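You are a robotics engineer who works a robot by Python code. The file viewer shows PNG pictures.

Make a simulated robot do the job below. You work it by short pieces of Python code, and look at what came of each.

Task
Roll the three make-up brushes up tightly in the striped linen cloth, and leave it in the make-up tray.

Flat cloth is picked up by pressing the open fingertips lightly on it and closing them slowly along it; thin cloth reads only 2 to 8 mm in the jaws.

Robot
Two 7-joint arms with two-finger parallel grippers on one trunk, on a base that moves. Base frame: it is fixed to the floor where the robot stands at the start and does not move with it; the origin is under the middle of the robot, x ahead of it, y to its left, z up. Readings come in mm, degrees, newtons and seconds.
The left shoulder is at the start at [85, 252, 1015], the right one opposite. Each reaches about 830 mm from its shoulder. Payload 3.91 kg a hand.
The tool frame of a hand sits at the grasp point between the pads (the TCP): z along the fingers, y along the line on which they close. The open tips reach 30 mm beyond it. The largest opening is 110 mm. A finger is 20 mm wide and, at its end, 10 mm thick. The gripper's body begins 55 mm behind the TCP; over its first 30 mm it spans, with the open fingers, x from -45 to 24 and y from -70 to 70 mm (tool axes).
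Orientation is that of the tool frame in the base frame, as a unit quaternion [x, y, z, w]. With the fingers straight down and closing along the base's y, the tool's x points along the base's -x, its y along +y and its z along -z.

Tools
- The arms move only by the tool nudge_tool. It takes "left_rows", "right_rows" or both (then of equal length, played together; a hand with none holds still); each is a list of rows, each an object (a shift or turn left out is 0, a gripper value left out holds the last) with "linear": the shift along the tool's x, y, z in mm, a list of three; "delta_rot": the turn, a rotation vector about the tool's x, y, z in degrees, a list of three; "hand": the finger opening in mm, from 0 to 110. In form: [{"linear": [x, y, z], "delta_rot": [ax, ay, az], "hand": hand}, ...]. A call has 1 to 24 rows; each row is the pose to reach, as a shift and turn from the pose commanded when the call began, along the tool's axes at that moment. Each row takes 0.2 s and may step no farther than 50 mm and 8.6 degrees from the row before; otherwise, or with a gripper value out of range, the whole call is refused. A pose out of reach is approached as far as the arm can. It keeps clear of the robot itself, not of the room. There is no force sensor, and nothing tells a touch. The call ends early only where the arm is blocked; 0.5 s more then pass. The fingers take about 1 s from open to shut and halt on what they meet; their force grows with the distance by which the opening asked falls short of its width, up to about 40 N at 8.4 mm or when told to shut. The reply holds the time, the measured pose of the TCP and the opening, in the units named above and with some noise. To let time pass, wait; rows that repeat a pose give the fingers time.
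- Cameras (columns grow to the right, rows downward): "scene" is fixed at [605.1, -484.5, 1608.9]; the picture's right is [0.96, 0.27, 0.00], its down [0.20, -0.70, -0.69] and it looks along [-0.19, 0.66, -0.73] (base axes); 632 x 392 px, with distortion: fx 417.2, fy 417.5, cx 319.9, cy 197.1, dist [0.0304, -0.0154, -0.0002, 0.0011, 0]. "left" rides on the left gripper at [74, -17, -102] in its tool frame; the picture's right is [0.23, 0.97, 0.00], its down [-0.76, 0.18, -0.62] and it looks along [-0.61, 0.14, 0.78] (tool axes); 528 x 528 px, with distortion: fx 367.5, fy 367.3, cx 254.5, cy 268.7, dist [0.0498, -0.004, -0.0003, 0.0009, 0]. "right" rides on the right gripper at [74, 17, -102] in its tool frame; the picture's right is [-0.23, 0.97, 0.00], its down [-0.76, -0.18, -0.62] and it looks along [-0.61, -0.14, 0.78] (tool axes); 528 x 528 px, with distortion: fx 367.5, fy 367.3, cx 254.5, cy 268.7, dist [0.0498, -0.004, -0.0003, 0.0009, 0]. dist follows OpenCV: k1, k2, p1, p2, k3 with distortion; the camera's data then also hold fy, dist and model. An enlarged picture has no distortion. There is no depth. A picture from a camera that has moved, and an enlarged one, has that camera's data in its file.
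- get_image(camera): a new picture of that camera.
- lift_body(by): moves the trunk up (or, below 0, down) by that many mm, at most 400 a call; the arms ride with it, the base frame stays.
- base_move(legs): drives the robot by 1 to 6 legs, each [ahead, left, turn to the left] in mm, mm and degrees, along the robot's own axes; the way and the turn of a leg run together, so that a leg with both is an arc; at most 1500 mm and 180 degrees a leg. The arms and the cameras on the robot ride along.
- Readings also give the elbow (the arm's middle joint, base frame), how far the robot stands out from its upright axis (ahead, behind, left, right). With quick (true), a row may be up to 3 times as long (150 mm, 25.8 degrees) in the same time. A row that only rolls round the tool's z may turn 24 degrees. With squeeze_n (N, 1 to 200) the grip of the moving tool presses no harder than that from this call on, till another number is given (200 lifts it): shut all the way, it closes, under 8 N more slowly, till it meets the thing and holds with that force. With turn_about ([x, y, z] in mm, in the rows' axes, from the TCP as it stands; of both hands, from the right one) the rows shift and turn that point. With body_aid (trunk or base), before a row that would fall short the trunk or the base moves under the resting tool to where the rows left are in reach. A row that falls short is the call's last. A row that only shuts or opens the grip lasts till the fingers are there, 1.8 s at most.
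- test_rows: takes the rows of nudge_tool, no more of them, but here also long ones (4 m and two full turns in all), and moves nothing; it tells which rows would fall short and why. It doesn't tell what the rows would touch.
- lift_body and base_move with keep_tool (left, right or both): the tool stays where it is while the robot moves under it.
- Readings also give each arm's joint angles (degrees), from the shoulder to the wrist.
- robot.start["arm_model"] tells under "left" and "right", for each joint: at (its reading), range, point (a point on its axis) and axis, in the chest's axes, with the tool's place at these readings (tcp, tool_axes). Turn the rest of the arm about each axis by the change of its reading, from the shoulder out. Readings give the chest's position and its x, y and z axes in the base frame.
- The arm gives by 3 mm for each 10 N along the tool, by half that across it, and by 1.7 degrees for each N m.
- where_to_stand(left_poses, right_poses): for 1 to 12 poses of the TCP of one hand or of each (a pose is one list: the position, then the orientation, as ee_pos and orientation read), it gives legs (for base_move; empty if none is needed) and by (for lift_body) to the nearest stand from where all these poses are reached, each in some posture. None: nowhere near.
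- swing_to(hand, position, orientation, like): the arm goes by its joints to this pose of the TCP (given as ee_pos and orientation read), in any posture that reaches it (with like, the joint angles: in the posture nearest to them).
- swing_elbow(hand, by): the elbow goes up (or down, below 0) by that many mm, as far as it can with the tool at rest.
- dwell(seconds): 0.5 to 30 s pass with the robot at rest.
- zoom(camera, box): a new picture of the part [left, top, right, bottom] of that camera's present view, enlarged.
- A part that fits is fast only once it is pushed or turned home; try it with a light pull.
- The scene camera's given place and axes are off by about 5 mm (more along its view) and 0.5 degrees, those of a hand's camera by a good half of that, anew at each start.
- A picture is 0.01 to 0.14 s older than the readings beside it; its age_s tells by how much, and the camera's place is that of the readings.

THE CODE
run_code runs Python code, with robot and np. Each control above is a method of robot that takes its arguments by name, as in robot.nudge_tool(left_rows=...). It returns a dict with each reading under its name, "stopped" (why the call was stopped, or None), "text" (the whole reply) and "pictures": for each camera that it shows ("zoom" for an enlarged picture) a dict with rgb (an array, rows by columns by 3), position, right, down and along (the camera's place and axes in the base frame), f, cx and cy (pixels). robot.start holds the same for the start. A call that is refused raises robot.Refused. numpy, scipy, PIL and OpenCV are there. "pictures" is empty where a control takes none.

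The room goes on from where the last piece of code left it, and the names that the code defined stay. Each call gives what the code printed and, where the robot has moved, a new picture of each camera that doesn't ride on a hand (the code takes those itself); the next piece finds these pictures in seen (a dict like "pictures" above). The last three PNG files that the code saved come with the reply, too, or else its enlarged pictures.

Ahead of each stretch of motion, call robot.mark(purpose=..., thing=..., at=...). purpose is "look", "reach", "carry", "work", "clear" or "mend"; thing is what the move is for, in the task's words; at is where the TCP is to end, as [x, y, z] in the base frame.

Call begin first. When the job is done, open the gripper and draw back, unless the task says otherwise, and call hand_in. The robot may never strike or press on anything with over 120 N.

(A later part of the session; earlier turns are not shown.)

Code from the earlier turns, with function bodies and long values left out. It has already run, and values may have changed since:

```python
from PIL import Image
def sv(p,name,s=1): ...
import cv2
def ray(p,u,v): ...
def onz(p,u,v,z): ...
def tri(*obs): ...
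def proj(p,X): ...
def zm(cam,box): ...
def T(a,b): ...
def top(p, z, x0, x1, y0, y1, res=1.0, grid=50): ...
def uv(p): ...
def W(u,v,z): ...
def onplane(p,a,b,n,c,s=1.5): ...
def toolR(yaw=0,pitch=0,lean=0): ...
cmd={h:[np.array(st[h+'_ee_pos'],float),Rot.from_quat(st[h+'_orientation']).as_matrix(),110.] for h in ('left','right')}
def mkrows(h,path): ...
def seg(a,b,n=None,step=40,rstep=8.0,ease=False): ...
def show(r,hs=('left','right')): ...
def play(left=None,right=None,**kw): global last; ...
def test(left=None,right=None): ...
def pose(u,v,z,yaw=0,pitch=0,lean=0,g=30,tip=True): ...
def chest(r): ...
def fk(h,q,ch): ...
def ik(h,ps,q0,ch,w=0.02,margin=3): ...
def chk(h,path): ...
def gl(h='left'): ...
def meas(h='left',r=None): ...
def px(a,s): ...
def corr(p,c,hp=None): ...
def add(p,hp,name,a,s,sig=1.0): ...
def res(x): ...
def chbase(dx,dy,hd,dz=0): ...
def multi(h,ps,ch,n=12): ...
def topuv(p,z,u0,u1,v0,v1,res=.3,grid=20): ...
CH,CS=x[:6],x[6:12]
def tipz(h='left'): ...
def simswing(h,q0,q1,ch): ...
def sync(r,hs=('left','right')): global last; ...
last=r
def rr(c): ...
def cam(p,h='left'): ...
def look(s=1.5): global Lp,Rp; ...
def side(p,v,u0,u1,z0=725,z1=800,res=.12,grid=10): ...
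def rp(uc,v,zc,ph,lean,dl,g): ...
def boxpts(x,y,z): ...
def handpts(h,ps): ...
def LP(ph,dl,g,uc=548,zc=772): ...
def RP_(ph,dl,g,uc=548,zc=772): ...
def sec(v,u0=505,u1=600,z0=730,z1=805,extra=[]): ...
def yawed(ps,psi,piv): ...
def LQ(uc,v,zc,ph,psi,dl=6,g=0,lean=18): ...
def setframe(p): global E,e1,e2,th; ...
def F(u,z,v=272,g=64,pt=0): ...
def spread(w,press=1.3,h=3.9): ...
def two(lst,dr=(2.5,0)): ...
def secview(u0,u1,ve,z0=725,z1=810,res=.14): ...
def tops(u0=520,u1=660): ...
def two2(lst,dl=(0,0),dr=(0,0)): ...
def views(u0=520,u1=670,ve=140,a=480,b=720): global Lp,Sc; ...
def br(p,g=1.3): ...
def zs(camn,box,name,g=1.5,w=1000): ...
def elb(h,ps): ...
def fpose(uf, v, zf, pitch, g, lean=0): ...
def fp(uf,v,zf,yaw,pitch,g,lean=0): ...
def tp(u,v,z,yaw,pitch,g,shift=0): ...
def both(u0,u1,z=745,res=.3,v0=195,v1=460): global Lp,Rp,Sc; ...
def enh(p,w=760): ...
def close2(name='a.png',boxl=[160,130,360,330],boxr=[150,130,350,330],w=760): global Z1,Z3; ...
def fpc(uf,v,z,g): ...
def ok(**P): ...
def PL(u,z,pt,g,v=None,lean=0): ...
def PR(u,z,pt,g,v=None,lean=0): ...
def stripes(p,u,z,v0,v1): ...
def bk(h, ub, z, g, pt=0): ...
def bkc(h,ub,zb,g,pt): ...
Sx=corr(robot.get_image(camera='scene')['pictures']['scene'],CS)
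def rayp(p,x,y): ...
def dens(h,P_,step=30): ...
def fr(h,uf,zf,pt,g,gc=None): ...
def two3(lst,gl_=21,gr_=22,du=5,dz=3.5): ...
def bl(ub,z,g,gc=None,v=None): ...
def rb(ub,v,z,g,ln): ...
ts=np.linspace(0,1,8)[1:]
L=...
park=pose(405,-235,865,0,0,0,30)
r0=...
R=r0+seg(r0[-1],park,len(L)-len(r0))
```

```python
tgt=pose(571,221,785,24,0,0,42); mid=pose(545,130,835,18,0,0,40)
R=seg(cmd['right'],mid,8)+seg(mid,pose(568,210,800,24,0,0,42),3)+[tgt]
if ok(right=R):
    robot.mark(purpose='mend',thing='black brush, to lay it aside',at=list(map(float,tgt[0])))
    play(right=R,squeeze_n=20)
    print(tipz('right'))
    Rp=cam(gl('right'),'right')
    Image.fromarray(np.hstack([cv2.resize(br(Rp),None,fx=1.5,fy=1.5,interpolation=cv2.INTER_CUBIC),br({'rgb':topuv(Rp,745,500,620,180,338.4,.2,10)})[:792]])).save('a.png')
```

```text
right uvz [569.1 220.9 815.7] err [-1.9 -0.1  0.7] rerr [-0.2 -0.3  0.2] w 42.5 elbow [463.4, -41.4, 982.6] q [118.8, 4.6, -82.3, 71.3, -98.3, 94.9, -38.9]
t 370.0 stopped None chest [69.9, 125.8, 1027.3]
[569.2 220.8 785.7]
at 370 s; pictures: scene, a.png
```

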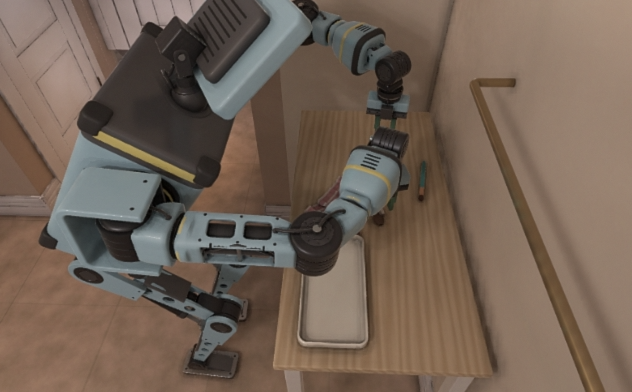

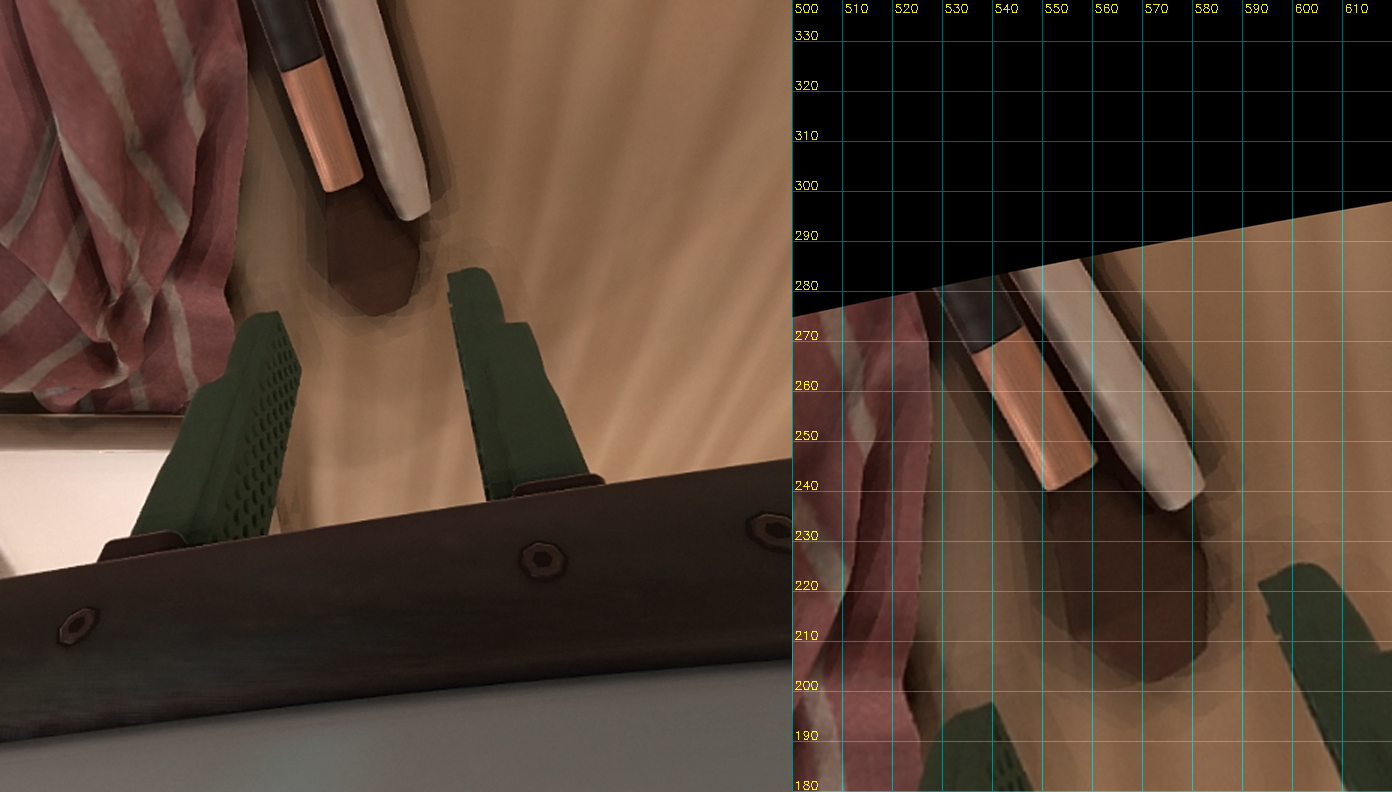

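```python
R=[pose(571.5,216.5,768,26,0,0,40),pose(571.5,216,751,26,0,0,39),pose(571.5,216,741,26,0,0,39),pose(571.5,216,741,26,0,0,0),pose(571.5,216,741,26,0,0,0)]
if ok(right=R):
    robot.mark(purpose='mend',thing='black brush, to lay it aside',at=list(map(float,R[-1][0])))
    play(right=R,squeeze_n=15)
    print(tipz('right'))
    Rp=cam(gl('right'),'right')
    Image.fromarray(np.hstack([cv2.resize(br(Rp),None,fx=1.5,fy=1.5,interpolation=cv2.INTER_CUBIC),br({'rgb':topuv(Rp,745,500,620,180,338.4,.2,10)})[:792]])).save('a.png')
```

```text
right uvz [568.2 216.3 771. ] err [-3.3  0.3  0. ] rerr [ 0.   0.  -0.1] w 29.4 elbow [462.5, -47.1, 960.6] q [115.0, 5.6, -84.6, 71.7, -100.8, 91.1, -41.0]
t 372.5 stopped None chest [69.9, 125.9, 1027.3]
[568.2 216.3 741. ]
at 372 s; pictures: scene, a.png
```

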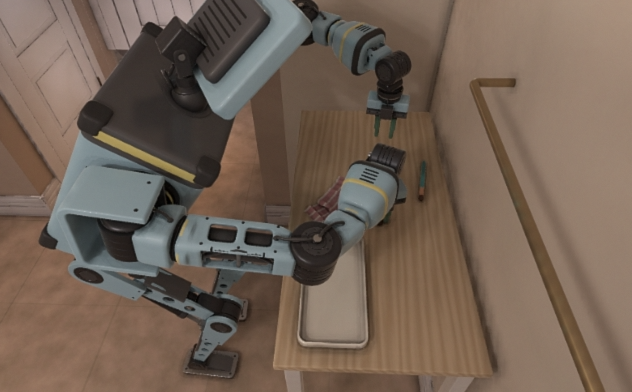

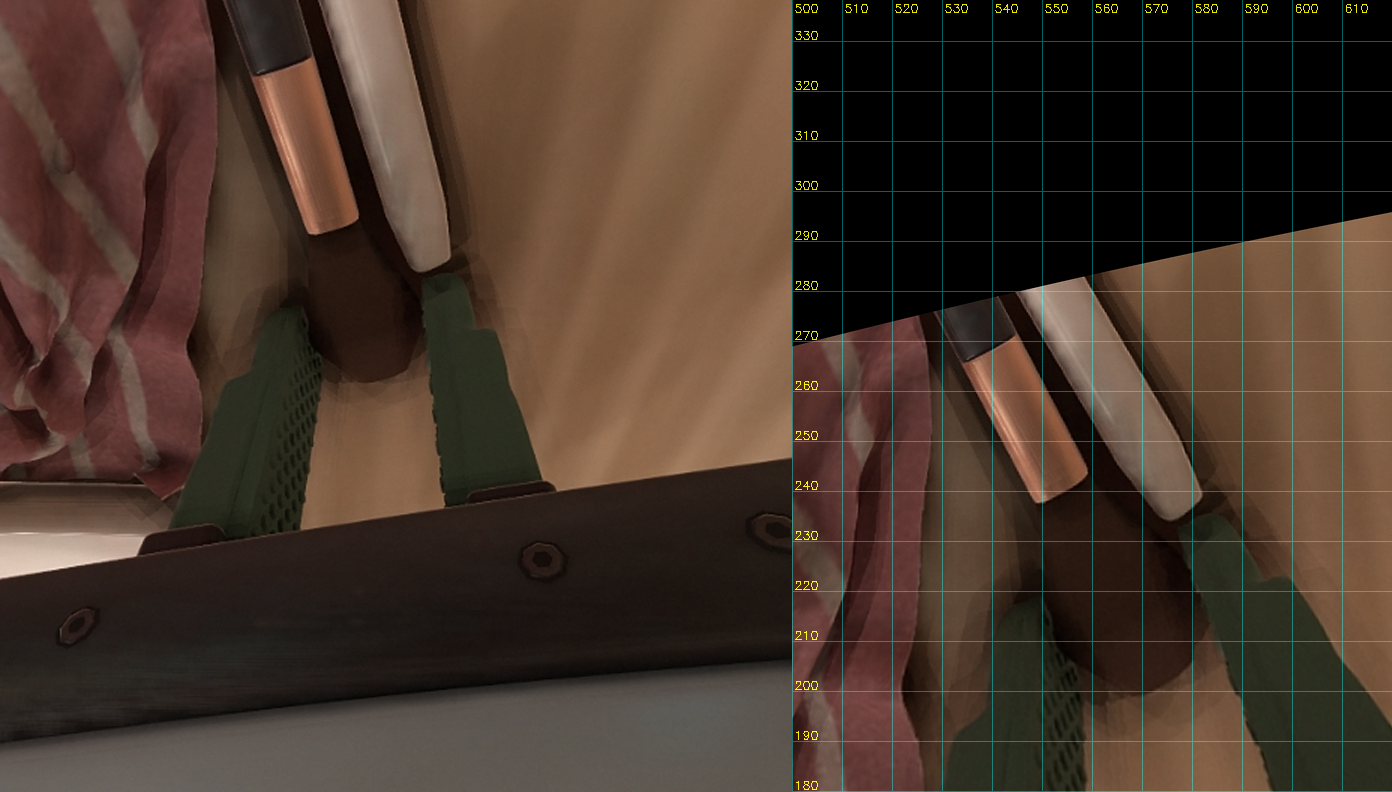

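```python
ax=np.array([.48,-.877])
R=[pose(571.5+ax[0]*d,216+ax[1]*d,743,27,0,0,0) for d in (8,25,50,80,110,138,158)]
R+=[pose(655,74,743,20,0,0,0),pose(662,76,743,13,0,0,0),pose(666,80,742,6,0,0,0),pose(668,83,741,0,0,0,0),pose(668,83,741,0,0,0,42),pose(668,83,765,0,0,0,42),pose(660,80,795,0,0,0,38)]
lt=pose(541,311,795,29,0,0,28)
L=[cmd['left']]*3+seg(cmd['left'],lt,11,ease=True)
print(chk('left',L),chk('right',R))
if ok(left=L,right=R):
    robot.mark(purpose='mend',thing='lay the black brush aside',at=list(map(float,R[10][0])))
    play(left=L,right=R)
    print(tipz('left'),tipz('right'))
    Lp=cam(gl('left'),'left');Rp=cam(gl('right'),'right')
    Image.fromarray(np.hstack([cv2.resize(br(Lp),None,fx=1.5,fy=1.5,interpolation=cv2.INTER_CUBIC),cv2.resize(br(Rp),None,fx=1.5,fy=1.5,interpolation=cv2.INTER_CUBIC)])).save('a.png')
    Image.fromarray(br({'rgb':topuv(Lp,744,460,620,220,410,.22,10)})).save('b.png')
```

```text
(14, [np.float64(22.08957185931564), np.float64(3.9436513899323806)]) (14, [np.float64(31.19294792096444), np.float64(7.0000000000000036)])
left uvz [541.5 310.7 825.9] err [ 0.5 -0.3  0.9] rerr [ 0.1  0.1 -0.1] w 28.4 elbow [305.6, 556.6, 1077.5] q [137.6, 24.6, -108.7, 90.5, 102.0, -77.0, -7.9]
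right uvz [656.5  82.3 823.6] err [-3.5  2.3 -1.4] rerr [-0.2  0.1 -0.2] w 42.5 elbow [472.2, -131.5, 991.1] q [118.8, 20.3, -80.3, 68.6, -97.9, 95.1, -32.9]
t 376.0 stopped None chest [68.8, 124.9, 1029.3]
[541.4 310.8 795.9] [656.5  82.2 793.6]
at 376 s; pictures: scene, a.png, b.png
```

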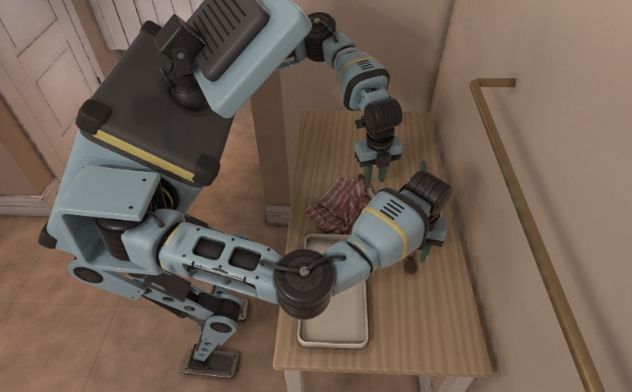

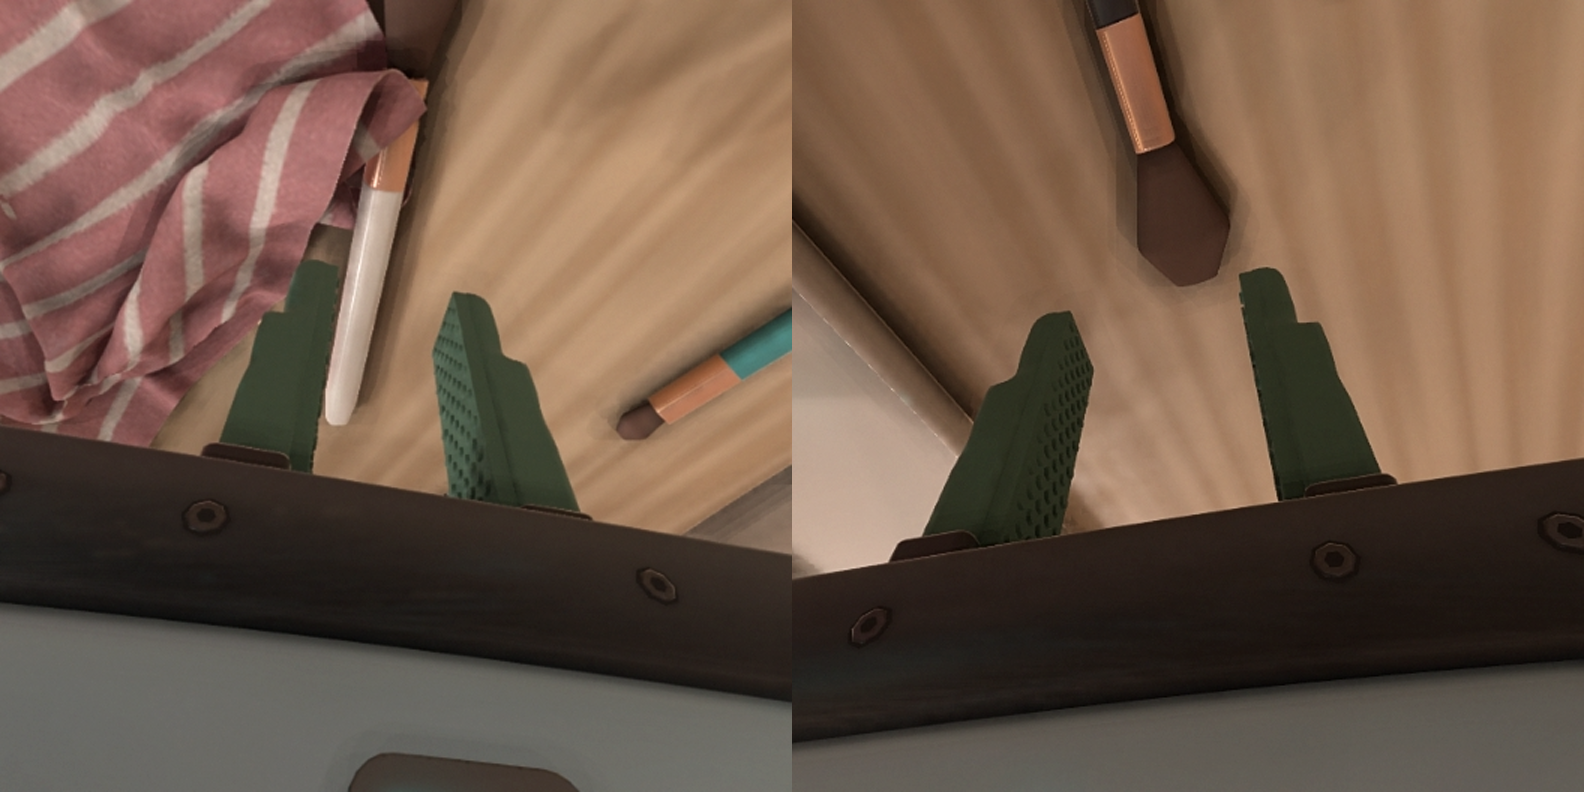

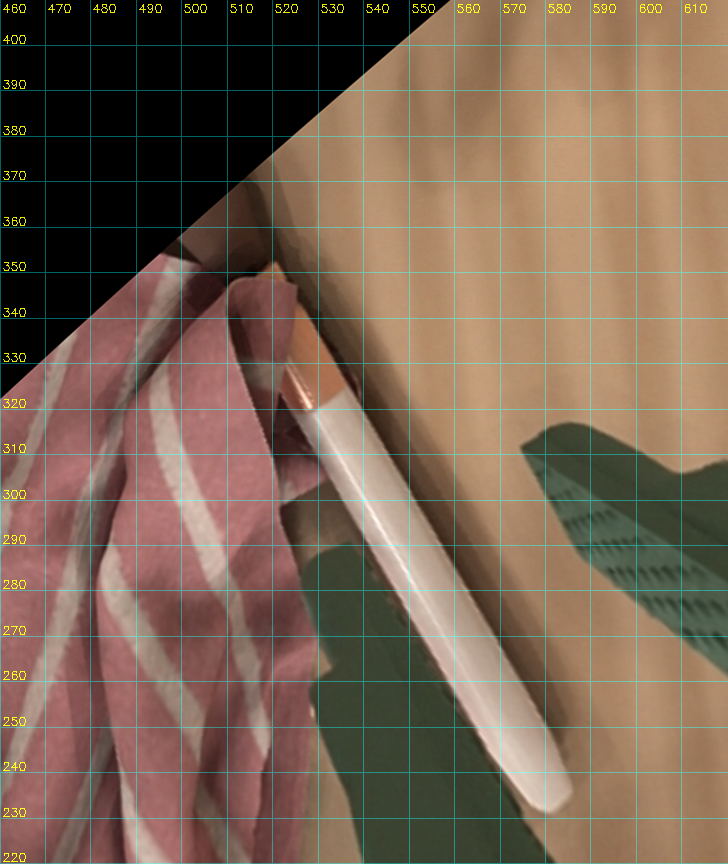

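```python
for px in ((430,112),(302,112)):
    o,d=rayp(Sx,*px); print('table corner (old frame)',(o+(738-o[2])/d[2]*d).round())
L=[pose(549,296,775,28,0,0,26),pose(550.5,294,755,28,0,0,25),pose(550.5,294,741,28,0,0,25),pose(549,293,741,28,0,0,10),pose(548.5,293,741,28,0,0,0),pose(548.5,293,741,28,0,0,0)]
if ok(left=L):
    robot.mark(purpose='mend',thing='white brush, to lay it aside',at=list(map(float,L[-1][0])))
    play(left=L,squeeze_n=30)
    if last['left_gripper_width']>8:
        L=[pose(552,293,745,28,0,0,0),pose(565,297,750,26,0,0,0),pose(582,305,756,22,0,0,0),pose(596,318,762,17,0,0,0)]
        play(left=L)
    Lp=cam(gl('left'),'left')
    Image.fromarray(cv2.resize(br(Lp),None,fx=1.5,fy=1.5,interpolation=cv2.INTER_CUBIC)).save('a.png')
    zs('scene',[290,120,440,255],'c.png',1.5,1100)
```

```text
table corner (old frame) [811. 632. 738.]
table corner (old frame) [359. 617. 738.]
left uvz [548.2 294.5 771. ] err [-0.3  1.5  0. ] rerr [0.  0.3 0. ] w 11.2 elbow [320.7, 536.1, 1049.5] q [132.2, 20.5, -110.8, 86.5, 98.7, -72.6, -8.0]
t 378.1 stopped None chest [68.9, 124.8, 1029.1]
left uvz [595.3 321.6 792.7] err [-0.7  3.6  0.7] rerr [0.1 0.1 0.2] w 11.2 elbow [328.7, 526.6, 1049.8] q [131.8, 18.8, -108.7, 73.9, 101.3, -76.3, -29.6]
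t 379.6 stopped None chest [68.8, 124.8, 1029.6]
at 380 s; pictures: scene, a.png, c.png
```

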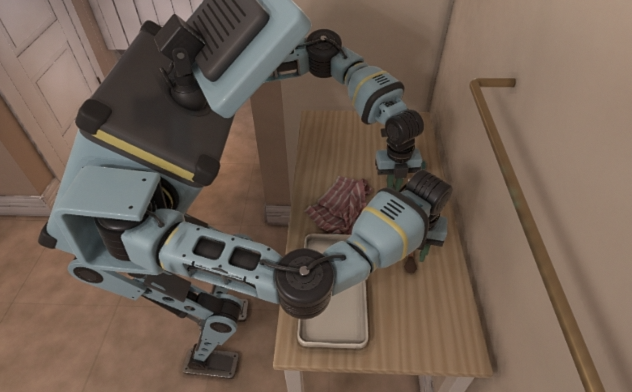

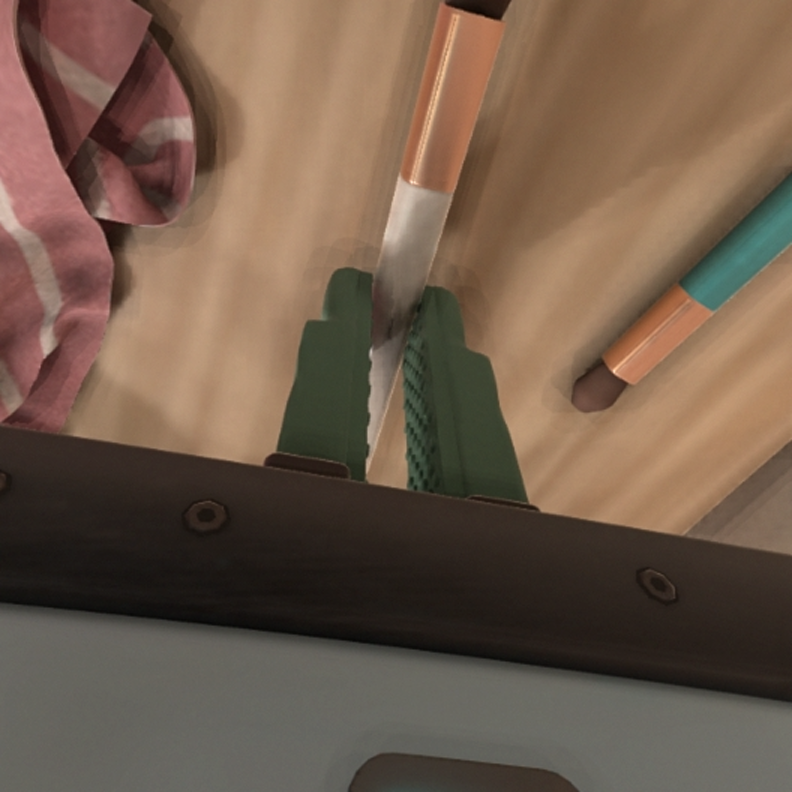

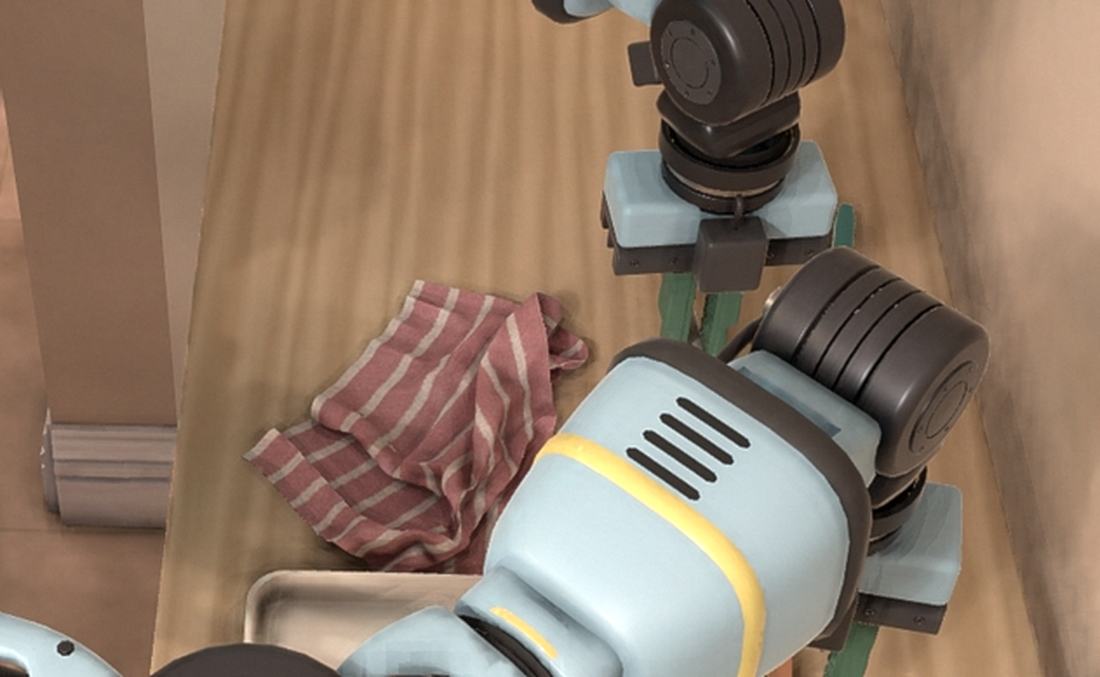

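```python
L=[pose(599,345,768,14,0,0,0),pose(600,385,770,10,0,0,0),pose(600,430,770,6,0,0,0),pose(600,475,768,3,0,0,0),pose(600,512,761,1,0,0,0),pose(600,530,750,0,0,0,0),pose(600,533,743,0,0,0,0),pose(600,533,740.5,0,0,0,0),pose(600,533,740.5,0,0,0,24),pose(599,531,765,0,0,0,26),pose(590,515,790,4,0,0,26)]
lt=pose(462,352,812,70,0,0,26)
L+=seg(L[-1],lt,9)
print(chk('left',L),elb('left',L[7]),elb('left',lt))
if ok(left=L):
    robot.mark(purpose='mend',thing='lay the white brush aside, then go to the cloth corner',at=list(map(float,L[7][0])))
    play(left=L)
    print(tipz('left'))
    Lp=cam(gl('left'),'left')
    Image.fromarray(cv2.resize(br(Lp),None,fx=1.8,fy=1.8,interpolation=cv2.INTER_CUBIC)).save('a.png')
    Image.fromarray(br({'rgb':topuv(Lp,742,380,580,240,410,.2,10)})).save('b.png')
    Sc=corr(zs('scene',[320,160,390,215],'c.png',1.5,1000),CS)
```

```text
(20, [np.float64(45.04442251822087), np.float64(7.333333333333341)]) (array([ 402.,  528., 1028.]), array([ 129.,   36., -109.,   64.,  101.,  -76.,  -74.]), np.float64(0.01)) (array([ 384.,  536., 1105.]), array([ 145.,   38., -113.,  111.,  102.,  -75.,   39.]), np.float64(0.02))
left uvz [461.9 356.3 843.2] err [-0.1  4.3  1.2] rerr [ 0.1 -0.  -0.1] w 26.0 elbow [248.7, 613.9, 1098.1] q [144.3, 38.4, -111.4, 111.7, 100.9, -76.4, 39.6]
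t 384.2 stopped None chest [68.4, 126.0, 1028.1]
[461.9 356.4 813.2]
at 384 s; pictures: scene, a.png, b.png, c.png
```

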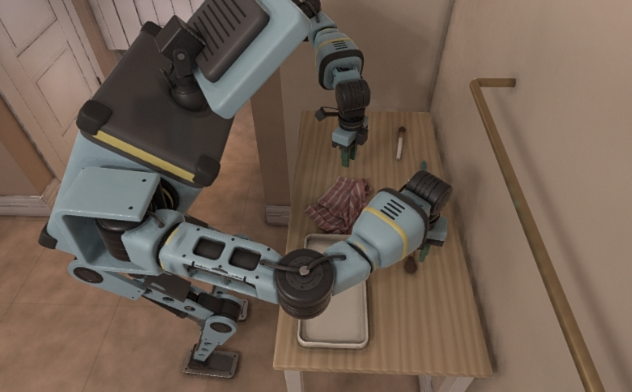

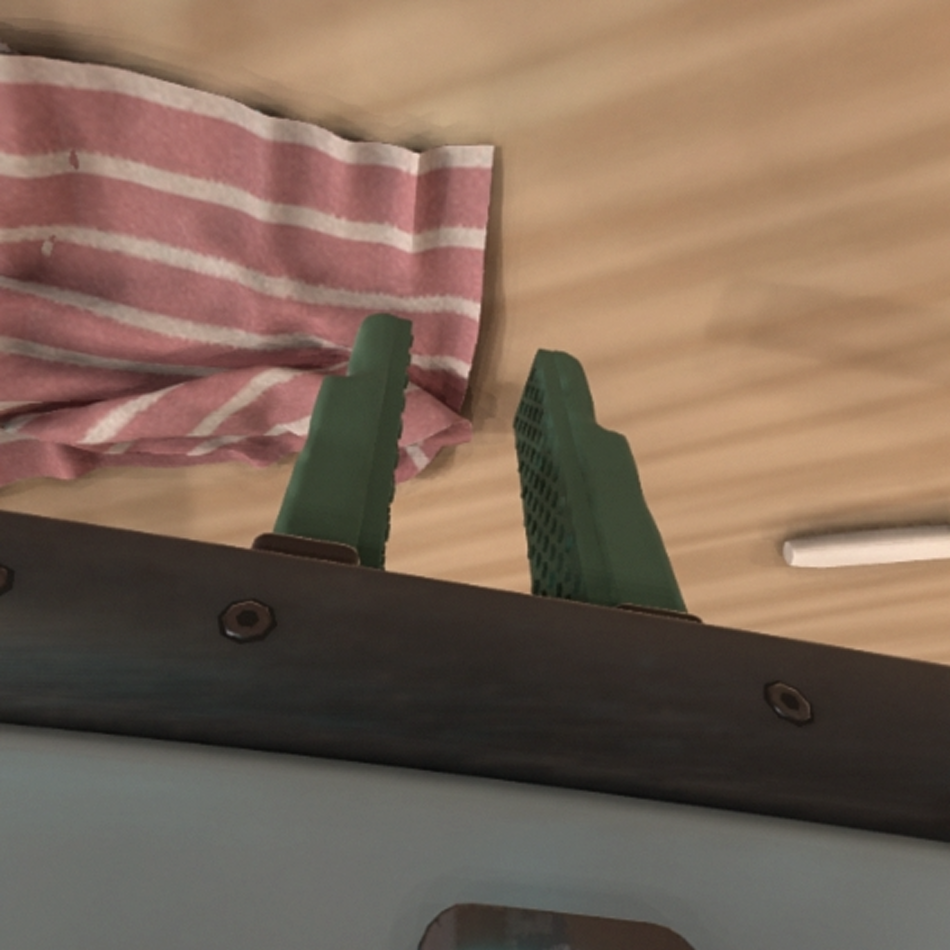

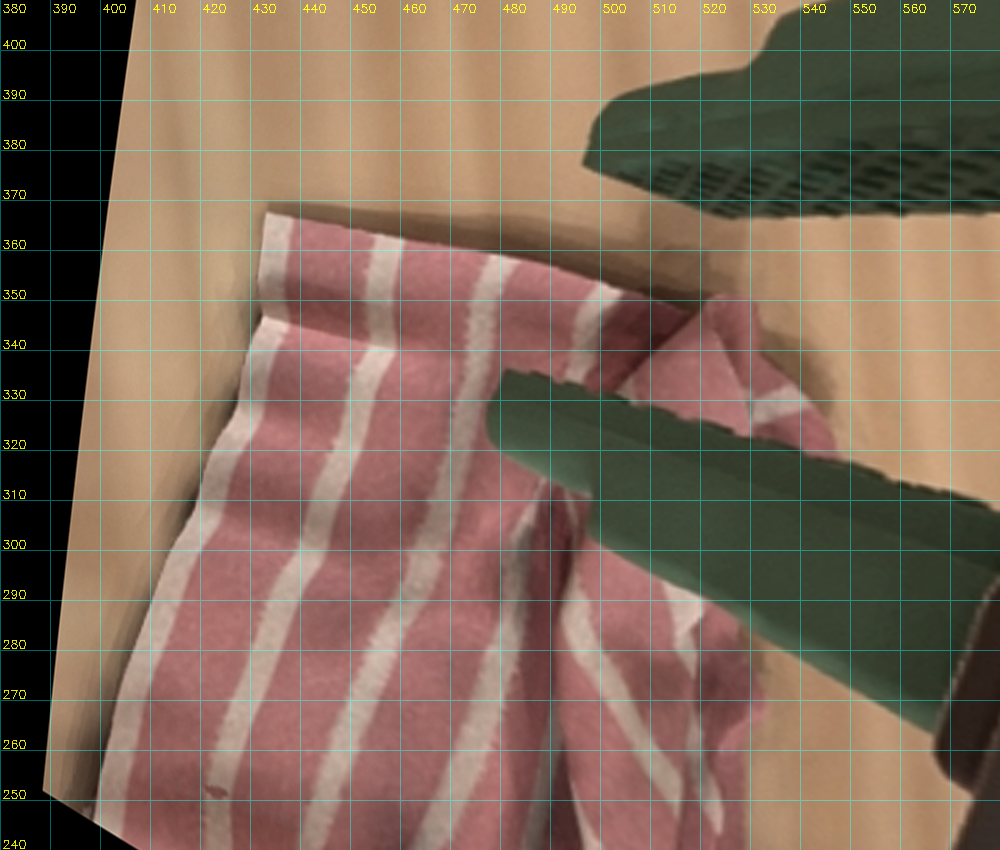

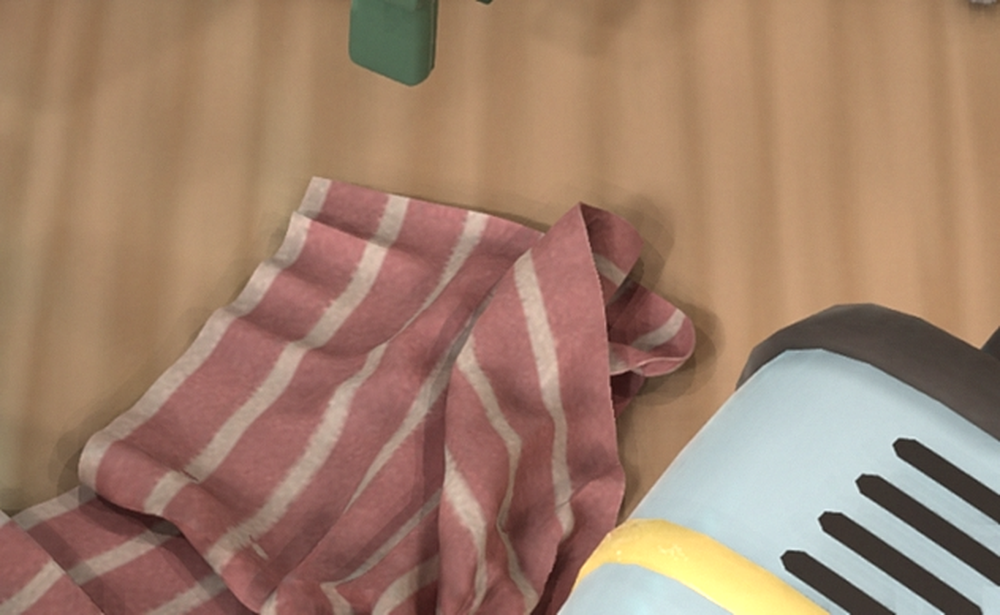

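```python
Zl=cam(zm('left',[190,190,290,290]),'left')
Image.fromarray(enh(Zl,800)).save('a.png')
Zs=corr(zm('scene',[348,168,378,198]),CS)
Image.fromarray(enh(Zs,800)).save('b.png')
print(Zl['rgb'].shape,Zs['rgb'].shape)
def rayz(p,x,y,w=800):
    s=p['rgb'].shape[1]/w; x=(x+.5)*s-.5;y=(y+.5)*s-.5
    d=np.array(p['along'])+np.array(p['right'])*(x-p['cx'])/p['f']+np.array(p['down'])*(y-p['cy'])/p['f']
    return np.array(p['position']),d/np.linalg.norm(d)
def tri2(*rays):
    A=np.zeros((3,3));b=np.zeros(3)
    for o,d in rays:
        M=np.eye(3)-np.outer(d,d);A+=M;b+=M@o
    X=np.linalg.solve(A,b); return uv(X).round(1),[round(float(np.linalg.norm(np.cross(X-o,d))),1) for o,d in rays]
```

```text
(528, 528, 3) (389, 632, 3)
at 384 s; pictures: a.png, b.png
```

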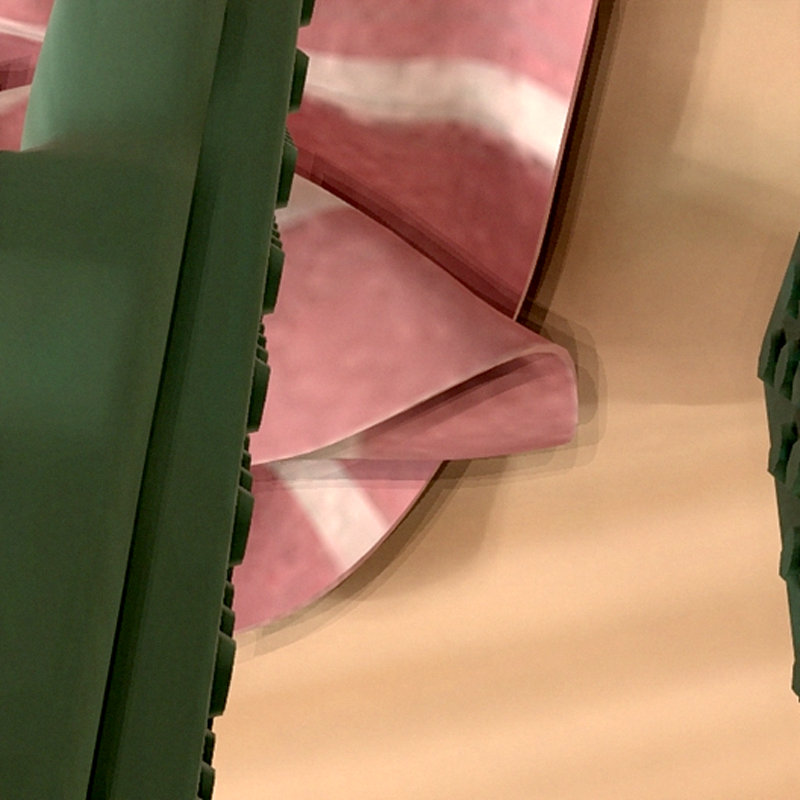

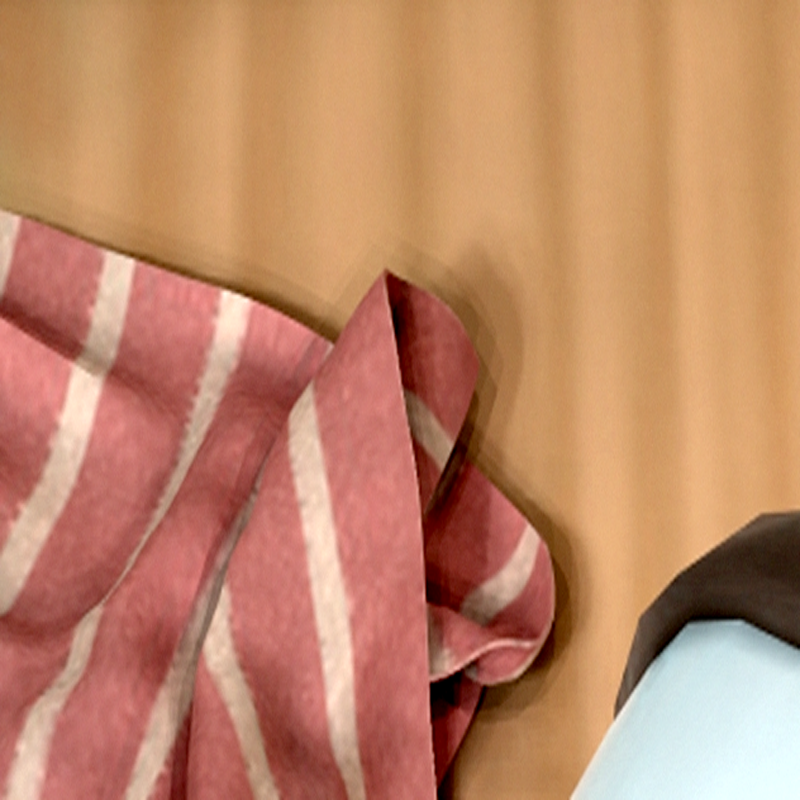

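```python
def rayz(p,x,y,w=800):
    x=(x+.5)*p['rgb'].shape[1]/w-.5;y=(y+.5)*p['rgb'].shape[0]/w-.5
    d=np.array(p['along'])+np.array(p['right'])*(x-p['cx'])/p['f']+np.array(p['down'])*(y-p['cy'])/p['f']
    return np.array(p['position']),d/np.linalg.norm(d)
print('apex',tri2(rayz(Zl,548,345),rayz(Zs,387,270)))
print('corner',tri2(rayz(Zl,576,440),rayz(Zs,478,372)))
print('stripe on lower flap',tri2(rayz(Zl,345,452),rayz(Zs,446,462)))
print('stripe bottom layer',tri2(rayz(Zl,365,545),rayz(Zs,538,535)))
print('stripe on crease',tri2(rayz(Zl,320,187),rayz(Zs,300,400)))
```

```text
apex (array([505.4, 351.1, 767. ]), [0.0, 0.0])
corner (array([522.5, 351.4, 754.8]), [0.0, 0.0])
stripe on lower flap (array([519.1, 333.6, 757.8]), [0.1, 0.1])
stripe bottom layer (array([535.2, 332.9, 750. ]), [0.9, 0.9])
stripe on crease (array([493.5, 335.7, 760.3]), [0.8, 0.8])
at 384 s; pictures: none, as the robot has not moved
```

```python
lt=pose(408,392,825,80,-4,0,26)
rt=pose(511,348,790,-10,0,0,38)
R=seg(cmd['right'],pose(560,270,815,-6,0,0,38),6)+seg(pose(560,270,815,-6,0,0,38),pose(517,340,803,-10,0,0,38),3)+[rt,pose(511,348,772,-10,0,0,38)]
L=seg(cmd['left'],lt,5,ease=True); L+=[lt]*(len(R)-len(L))
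def gap(a,b):
    A=handpts('left',a);B=handpts('right',b); return np.sqrt(((A[:,None]-B[None])**2).sum(-1)).min().round(1)
print(gap(lt,R[-1]),gap(lt,pose(511,348,755,-10,0,0,38)),elb('left',lt))
if ok(left=L,right=R):
    robot.mark(purpose='mend',thing='far-right corner of the cloth, to spread it',at=list(map(float,R[-1][0])))
    play(left=L,right=R)
    print(tipz('left'),tipz('right'))
    Lp=cam(gl('left'),'left');Rp=cam(gl('right'),'right')
    Image.fromarray(np.hstack([cv2.resize(br(Lp),None,fx=1.5,fy=1.5,interpolation=cv2.INTER_CUBIC),cv2.resize(br(Rp),None,fx=1.5,fy=1.5,interpolation=cv2.INTER_CUBIC)])).save('a.png')
    Image.fromarray(br({'rgb':topuv(Rp,760,460,570,290,400,.14,10)})).save('b.png')
```

```text
22.4 33.9 (array([ 334.,  596., 1101.]), array([ 149.,   51., -113.,  126.,   97.,  -77.,   53.]), np.float64(0.0))
right hand would fall short: row 9, 10, 11 (row 9: the arm would meet the robot's body; short by 11.0 mm and 0.0 degrees; no clear posture reaches the last pose from here; it does with the base 0.0 mm ahead and 100.0 to the left; it does with the tool turned by [24.0, 19.0, 0.0] degrees about the base axes; with body_aid the robot looks for a place from which the rows are in reach)
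at 384 s; pictures: scene
```

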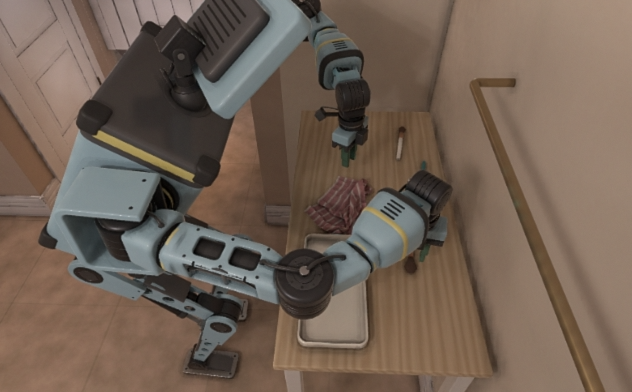

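```python
lt=pose(405,400,825,80,-4,0,26)
m1=pose(560,270,815,-6,0,-9,38); m2=pose(517,336,803,-10,0,-15,38)
R=seg(cmd['right'],m1,6)+seg(m1,m2,3)+[pose(511,344,788,-10,0,-15,38),pose(511,347,774,-10,0,-15,38)]
L=seg(cmd['left'],lt,5,ease=True); L+=[lt]*(len(R)-len(L))
if ok(left=L+[lt],right=R+[pose(511,348,755,-10,0,-15,38)]):
    robot.mark(purpose='mend',thing='far-right corner of the cloth, to spread it',at=list(map(float,R[-1][0])))
    play(left=L,right=R)
    print(tipz('left'),tipz('right'))
    Lp=cam(gl('left'),'left');Rp=cam(gl('right'),'right')
    Image.fromarray(np.hstack([cv2.resize(br(Lp),None,fx=1.5,fy=1.5,interpolation=cv2.INTER_CUBIC),cv2.resize(br(Rp),None,fx=1.5,fy=1.5,interpolation=cv2.INTER_CUBIC)])).save('a.png')
    Image.fromarray(br({'rgb':topuv(Rp,760,460,570,290,400,.14,10)})).save('b.png')
```

```text
left uvz [401.7 401.6 855.3] err [-1.2  1.6  0.4] rerr [-0.1 -0.  -0.3] w 26.0 elbow [177.6, 663.6, 1096.3] q [150.2, 52.8, -113.7, 127.1, 96.9, -76.5, 51.3]
right uvz [507.  338.3 803.4] err [-4.  -1.   0.4] rerr [-0.   0.1  0.2] w 37.6 elbow [444.9, 15.8, 958.4] q [113.8, -5.7, -79.9, 69.8, -102.3, 81.7, 3.0]
t 386.9 stopped None chest [69.5, 125.4, 1027.1]
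[403.8 401.6 825.4] [506.9 346.  774.4]
at 387 s; pictures: scene, a.png, b.png
```

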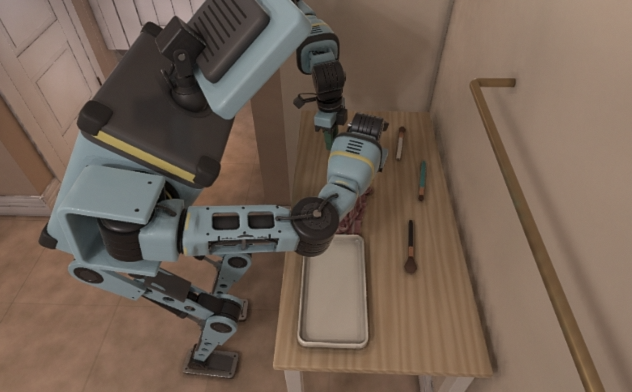

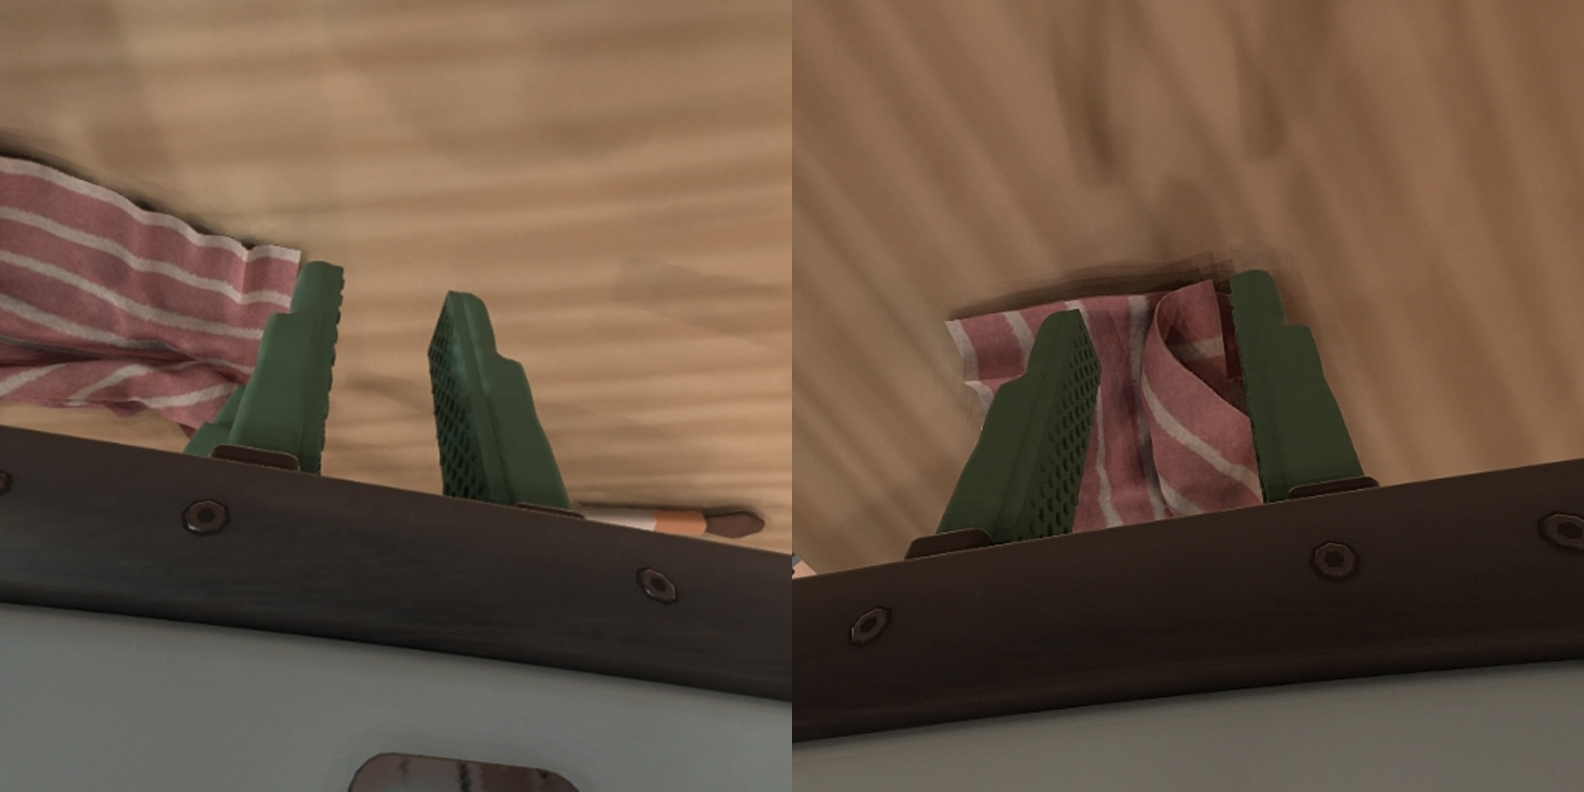

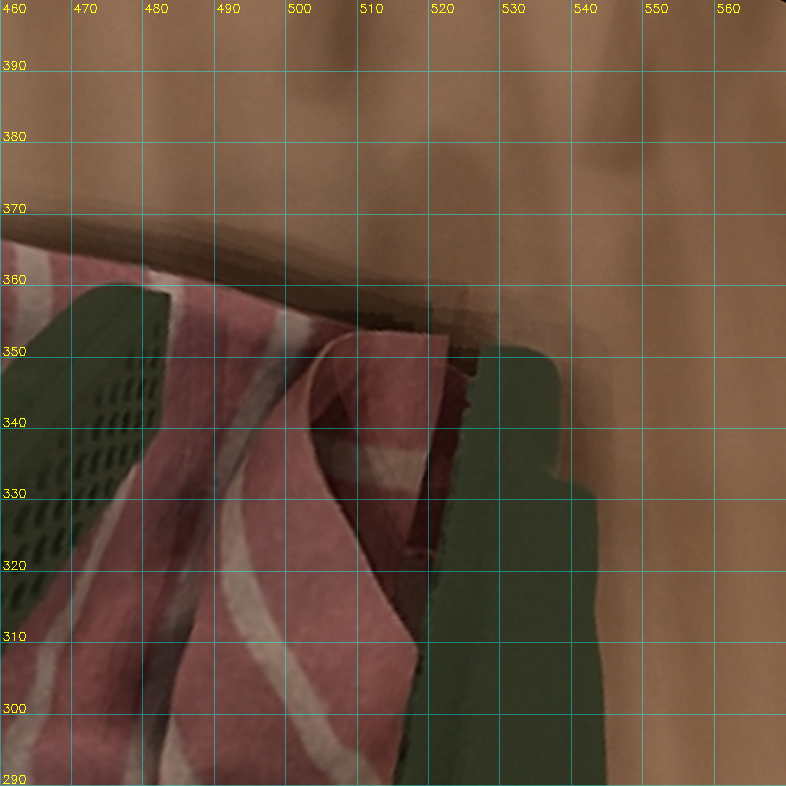

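```python
R=[pose(513,348,763,-10,0,-15,36),pose(513,348,755,-10,0,-15,34),pose(512,348,755,-10,0,-15,18),pose(511,348,755,-10,0,-15,0),pose(511,348,755,-10,0,-15,0)]
if ok(right=R):
    play(right=R,squeeze_n=25)
    Z3=zm('right',[150,110,350,310])
    if last['right_gripper_width']>.9:
        R=[pose(513,345,768,-10,0,-15,0),pose(520,332,788,-8,0,-13,0),pose(532,308,803,-6,0,-10,0),pose(545,282,810,-3,0,-6,0),pose(555,262,810,0,0,-3,0)]
        robot.mark(purpose='mend',thing='far-right corner of the cloth, to spread it',at=list(map(float,R[-1][0])))
        lt=pose(446,362,790,80,0,2,24)
        L=seg(cmd['left'],lt,5,ease=True)
        if ok(left=L,right=R): play(left=L,right=R)
    Lp=cam(gl('left'),'left');Rp=cam(gl('right'),'right')
    Image.fromarray(np.hstack([cv2.resize(br(Lp),None,fx=1.5,fy=1.5,interpolation=cv2.INTER_CUBIC),cv2.resize(br(Rp),None,fx=1.5,fy=1.5,interpolation=cv2.INTER_CUBIC)])).save('a.png')
    Image.fromarray(np.hstack([enh(Z3,700),br({'rgb':topuv(Lp,741,400,510,300,398,.14,10)})[:700]])).save('b.png')
```

```text
right uvz [509.6 340.8 783.6] err [-1.4  0.6 -0.4] rerr [0.1 0.2 0. ] w 6.8 elbow [439.0, 16.3, 950.6] q [112.2, -6.0, -81.0, 68.8, -103.3, 80.1, 2.4]
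t 388.3 stopped None chest [69.6, 125.3, 1027.1]
left uvz [445.7 365.5 821.1] err [-0.3  2.4  1.1] rerr [-0.2 -0.1 -0.1] w 24.1 elbow [237.5, 624.7, 1089.0] q [143.0, 42.2, -113.5, 115.2, 98.9, -72.5, 49.5]
right uvz [551.  259.7 840.4] err [-4.  -0.7  0.4] rerr [0.1 0.1 0.2] w 2.1 elbow [456.8, -18.6, 993.7] q [120.2, 0.4, -80.6, 69.6, -96.9, 94.1, -12.3]
t 389.8 stopped None chest [69.2, 125.6, 1028.3]
at 390 s; pictures: scene, a.png, b.png
```

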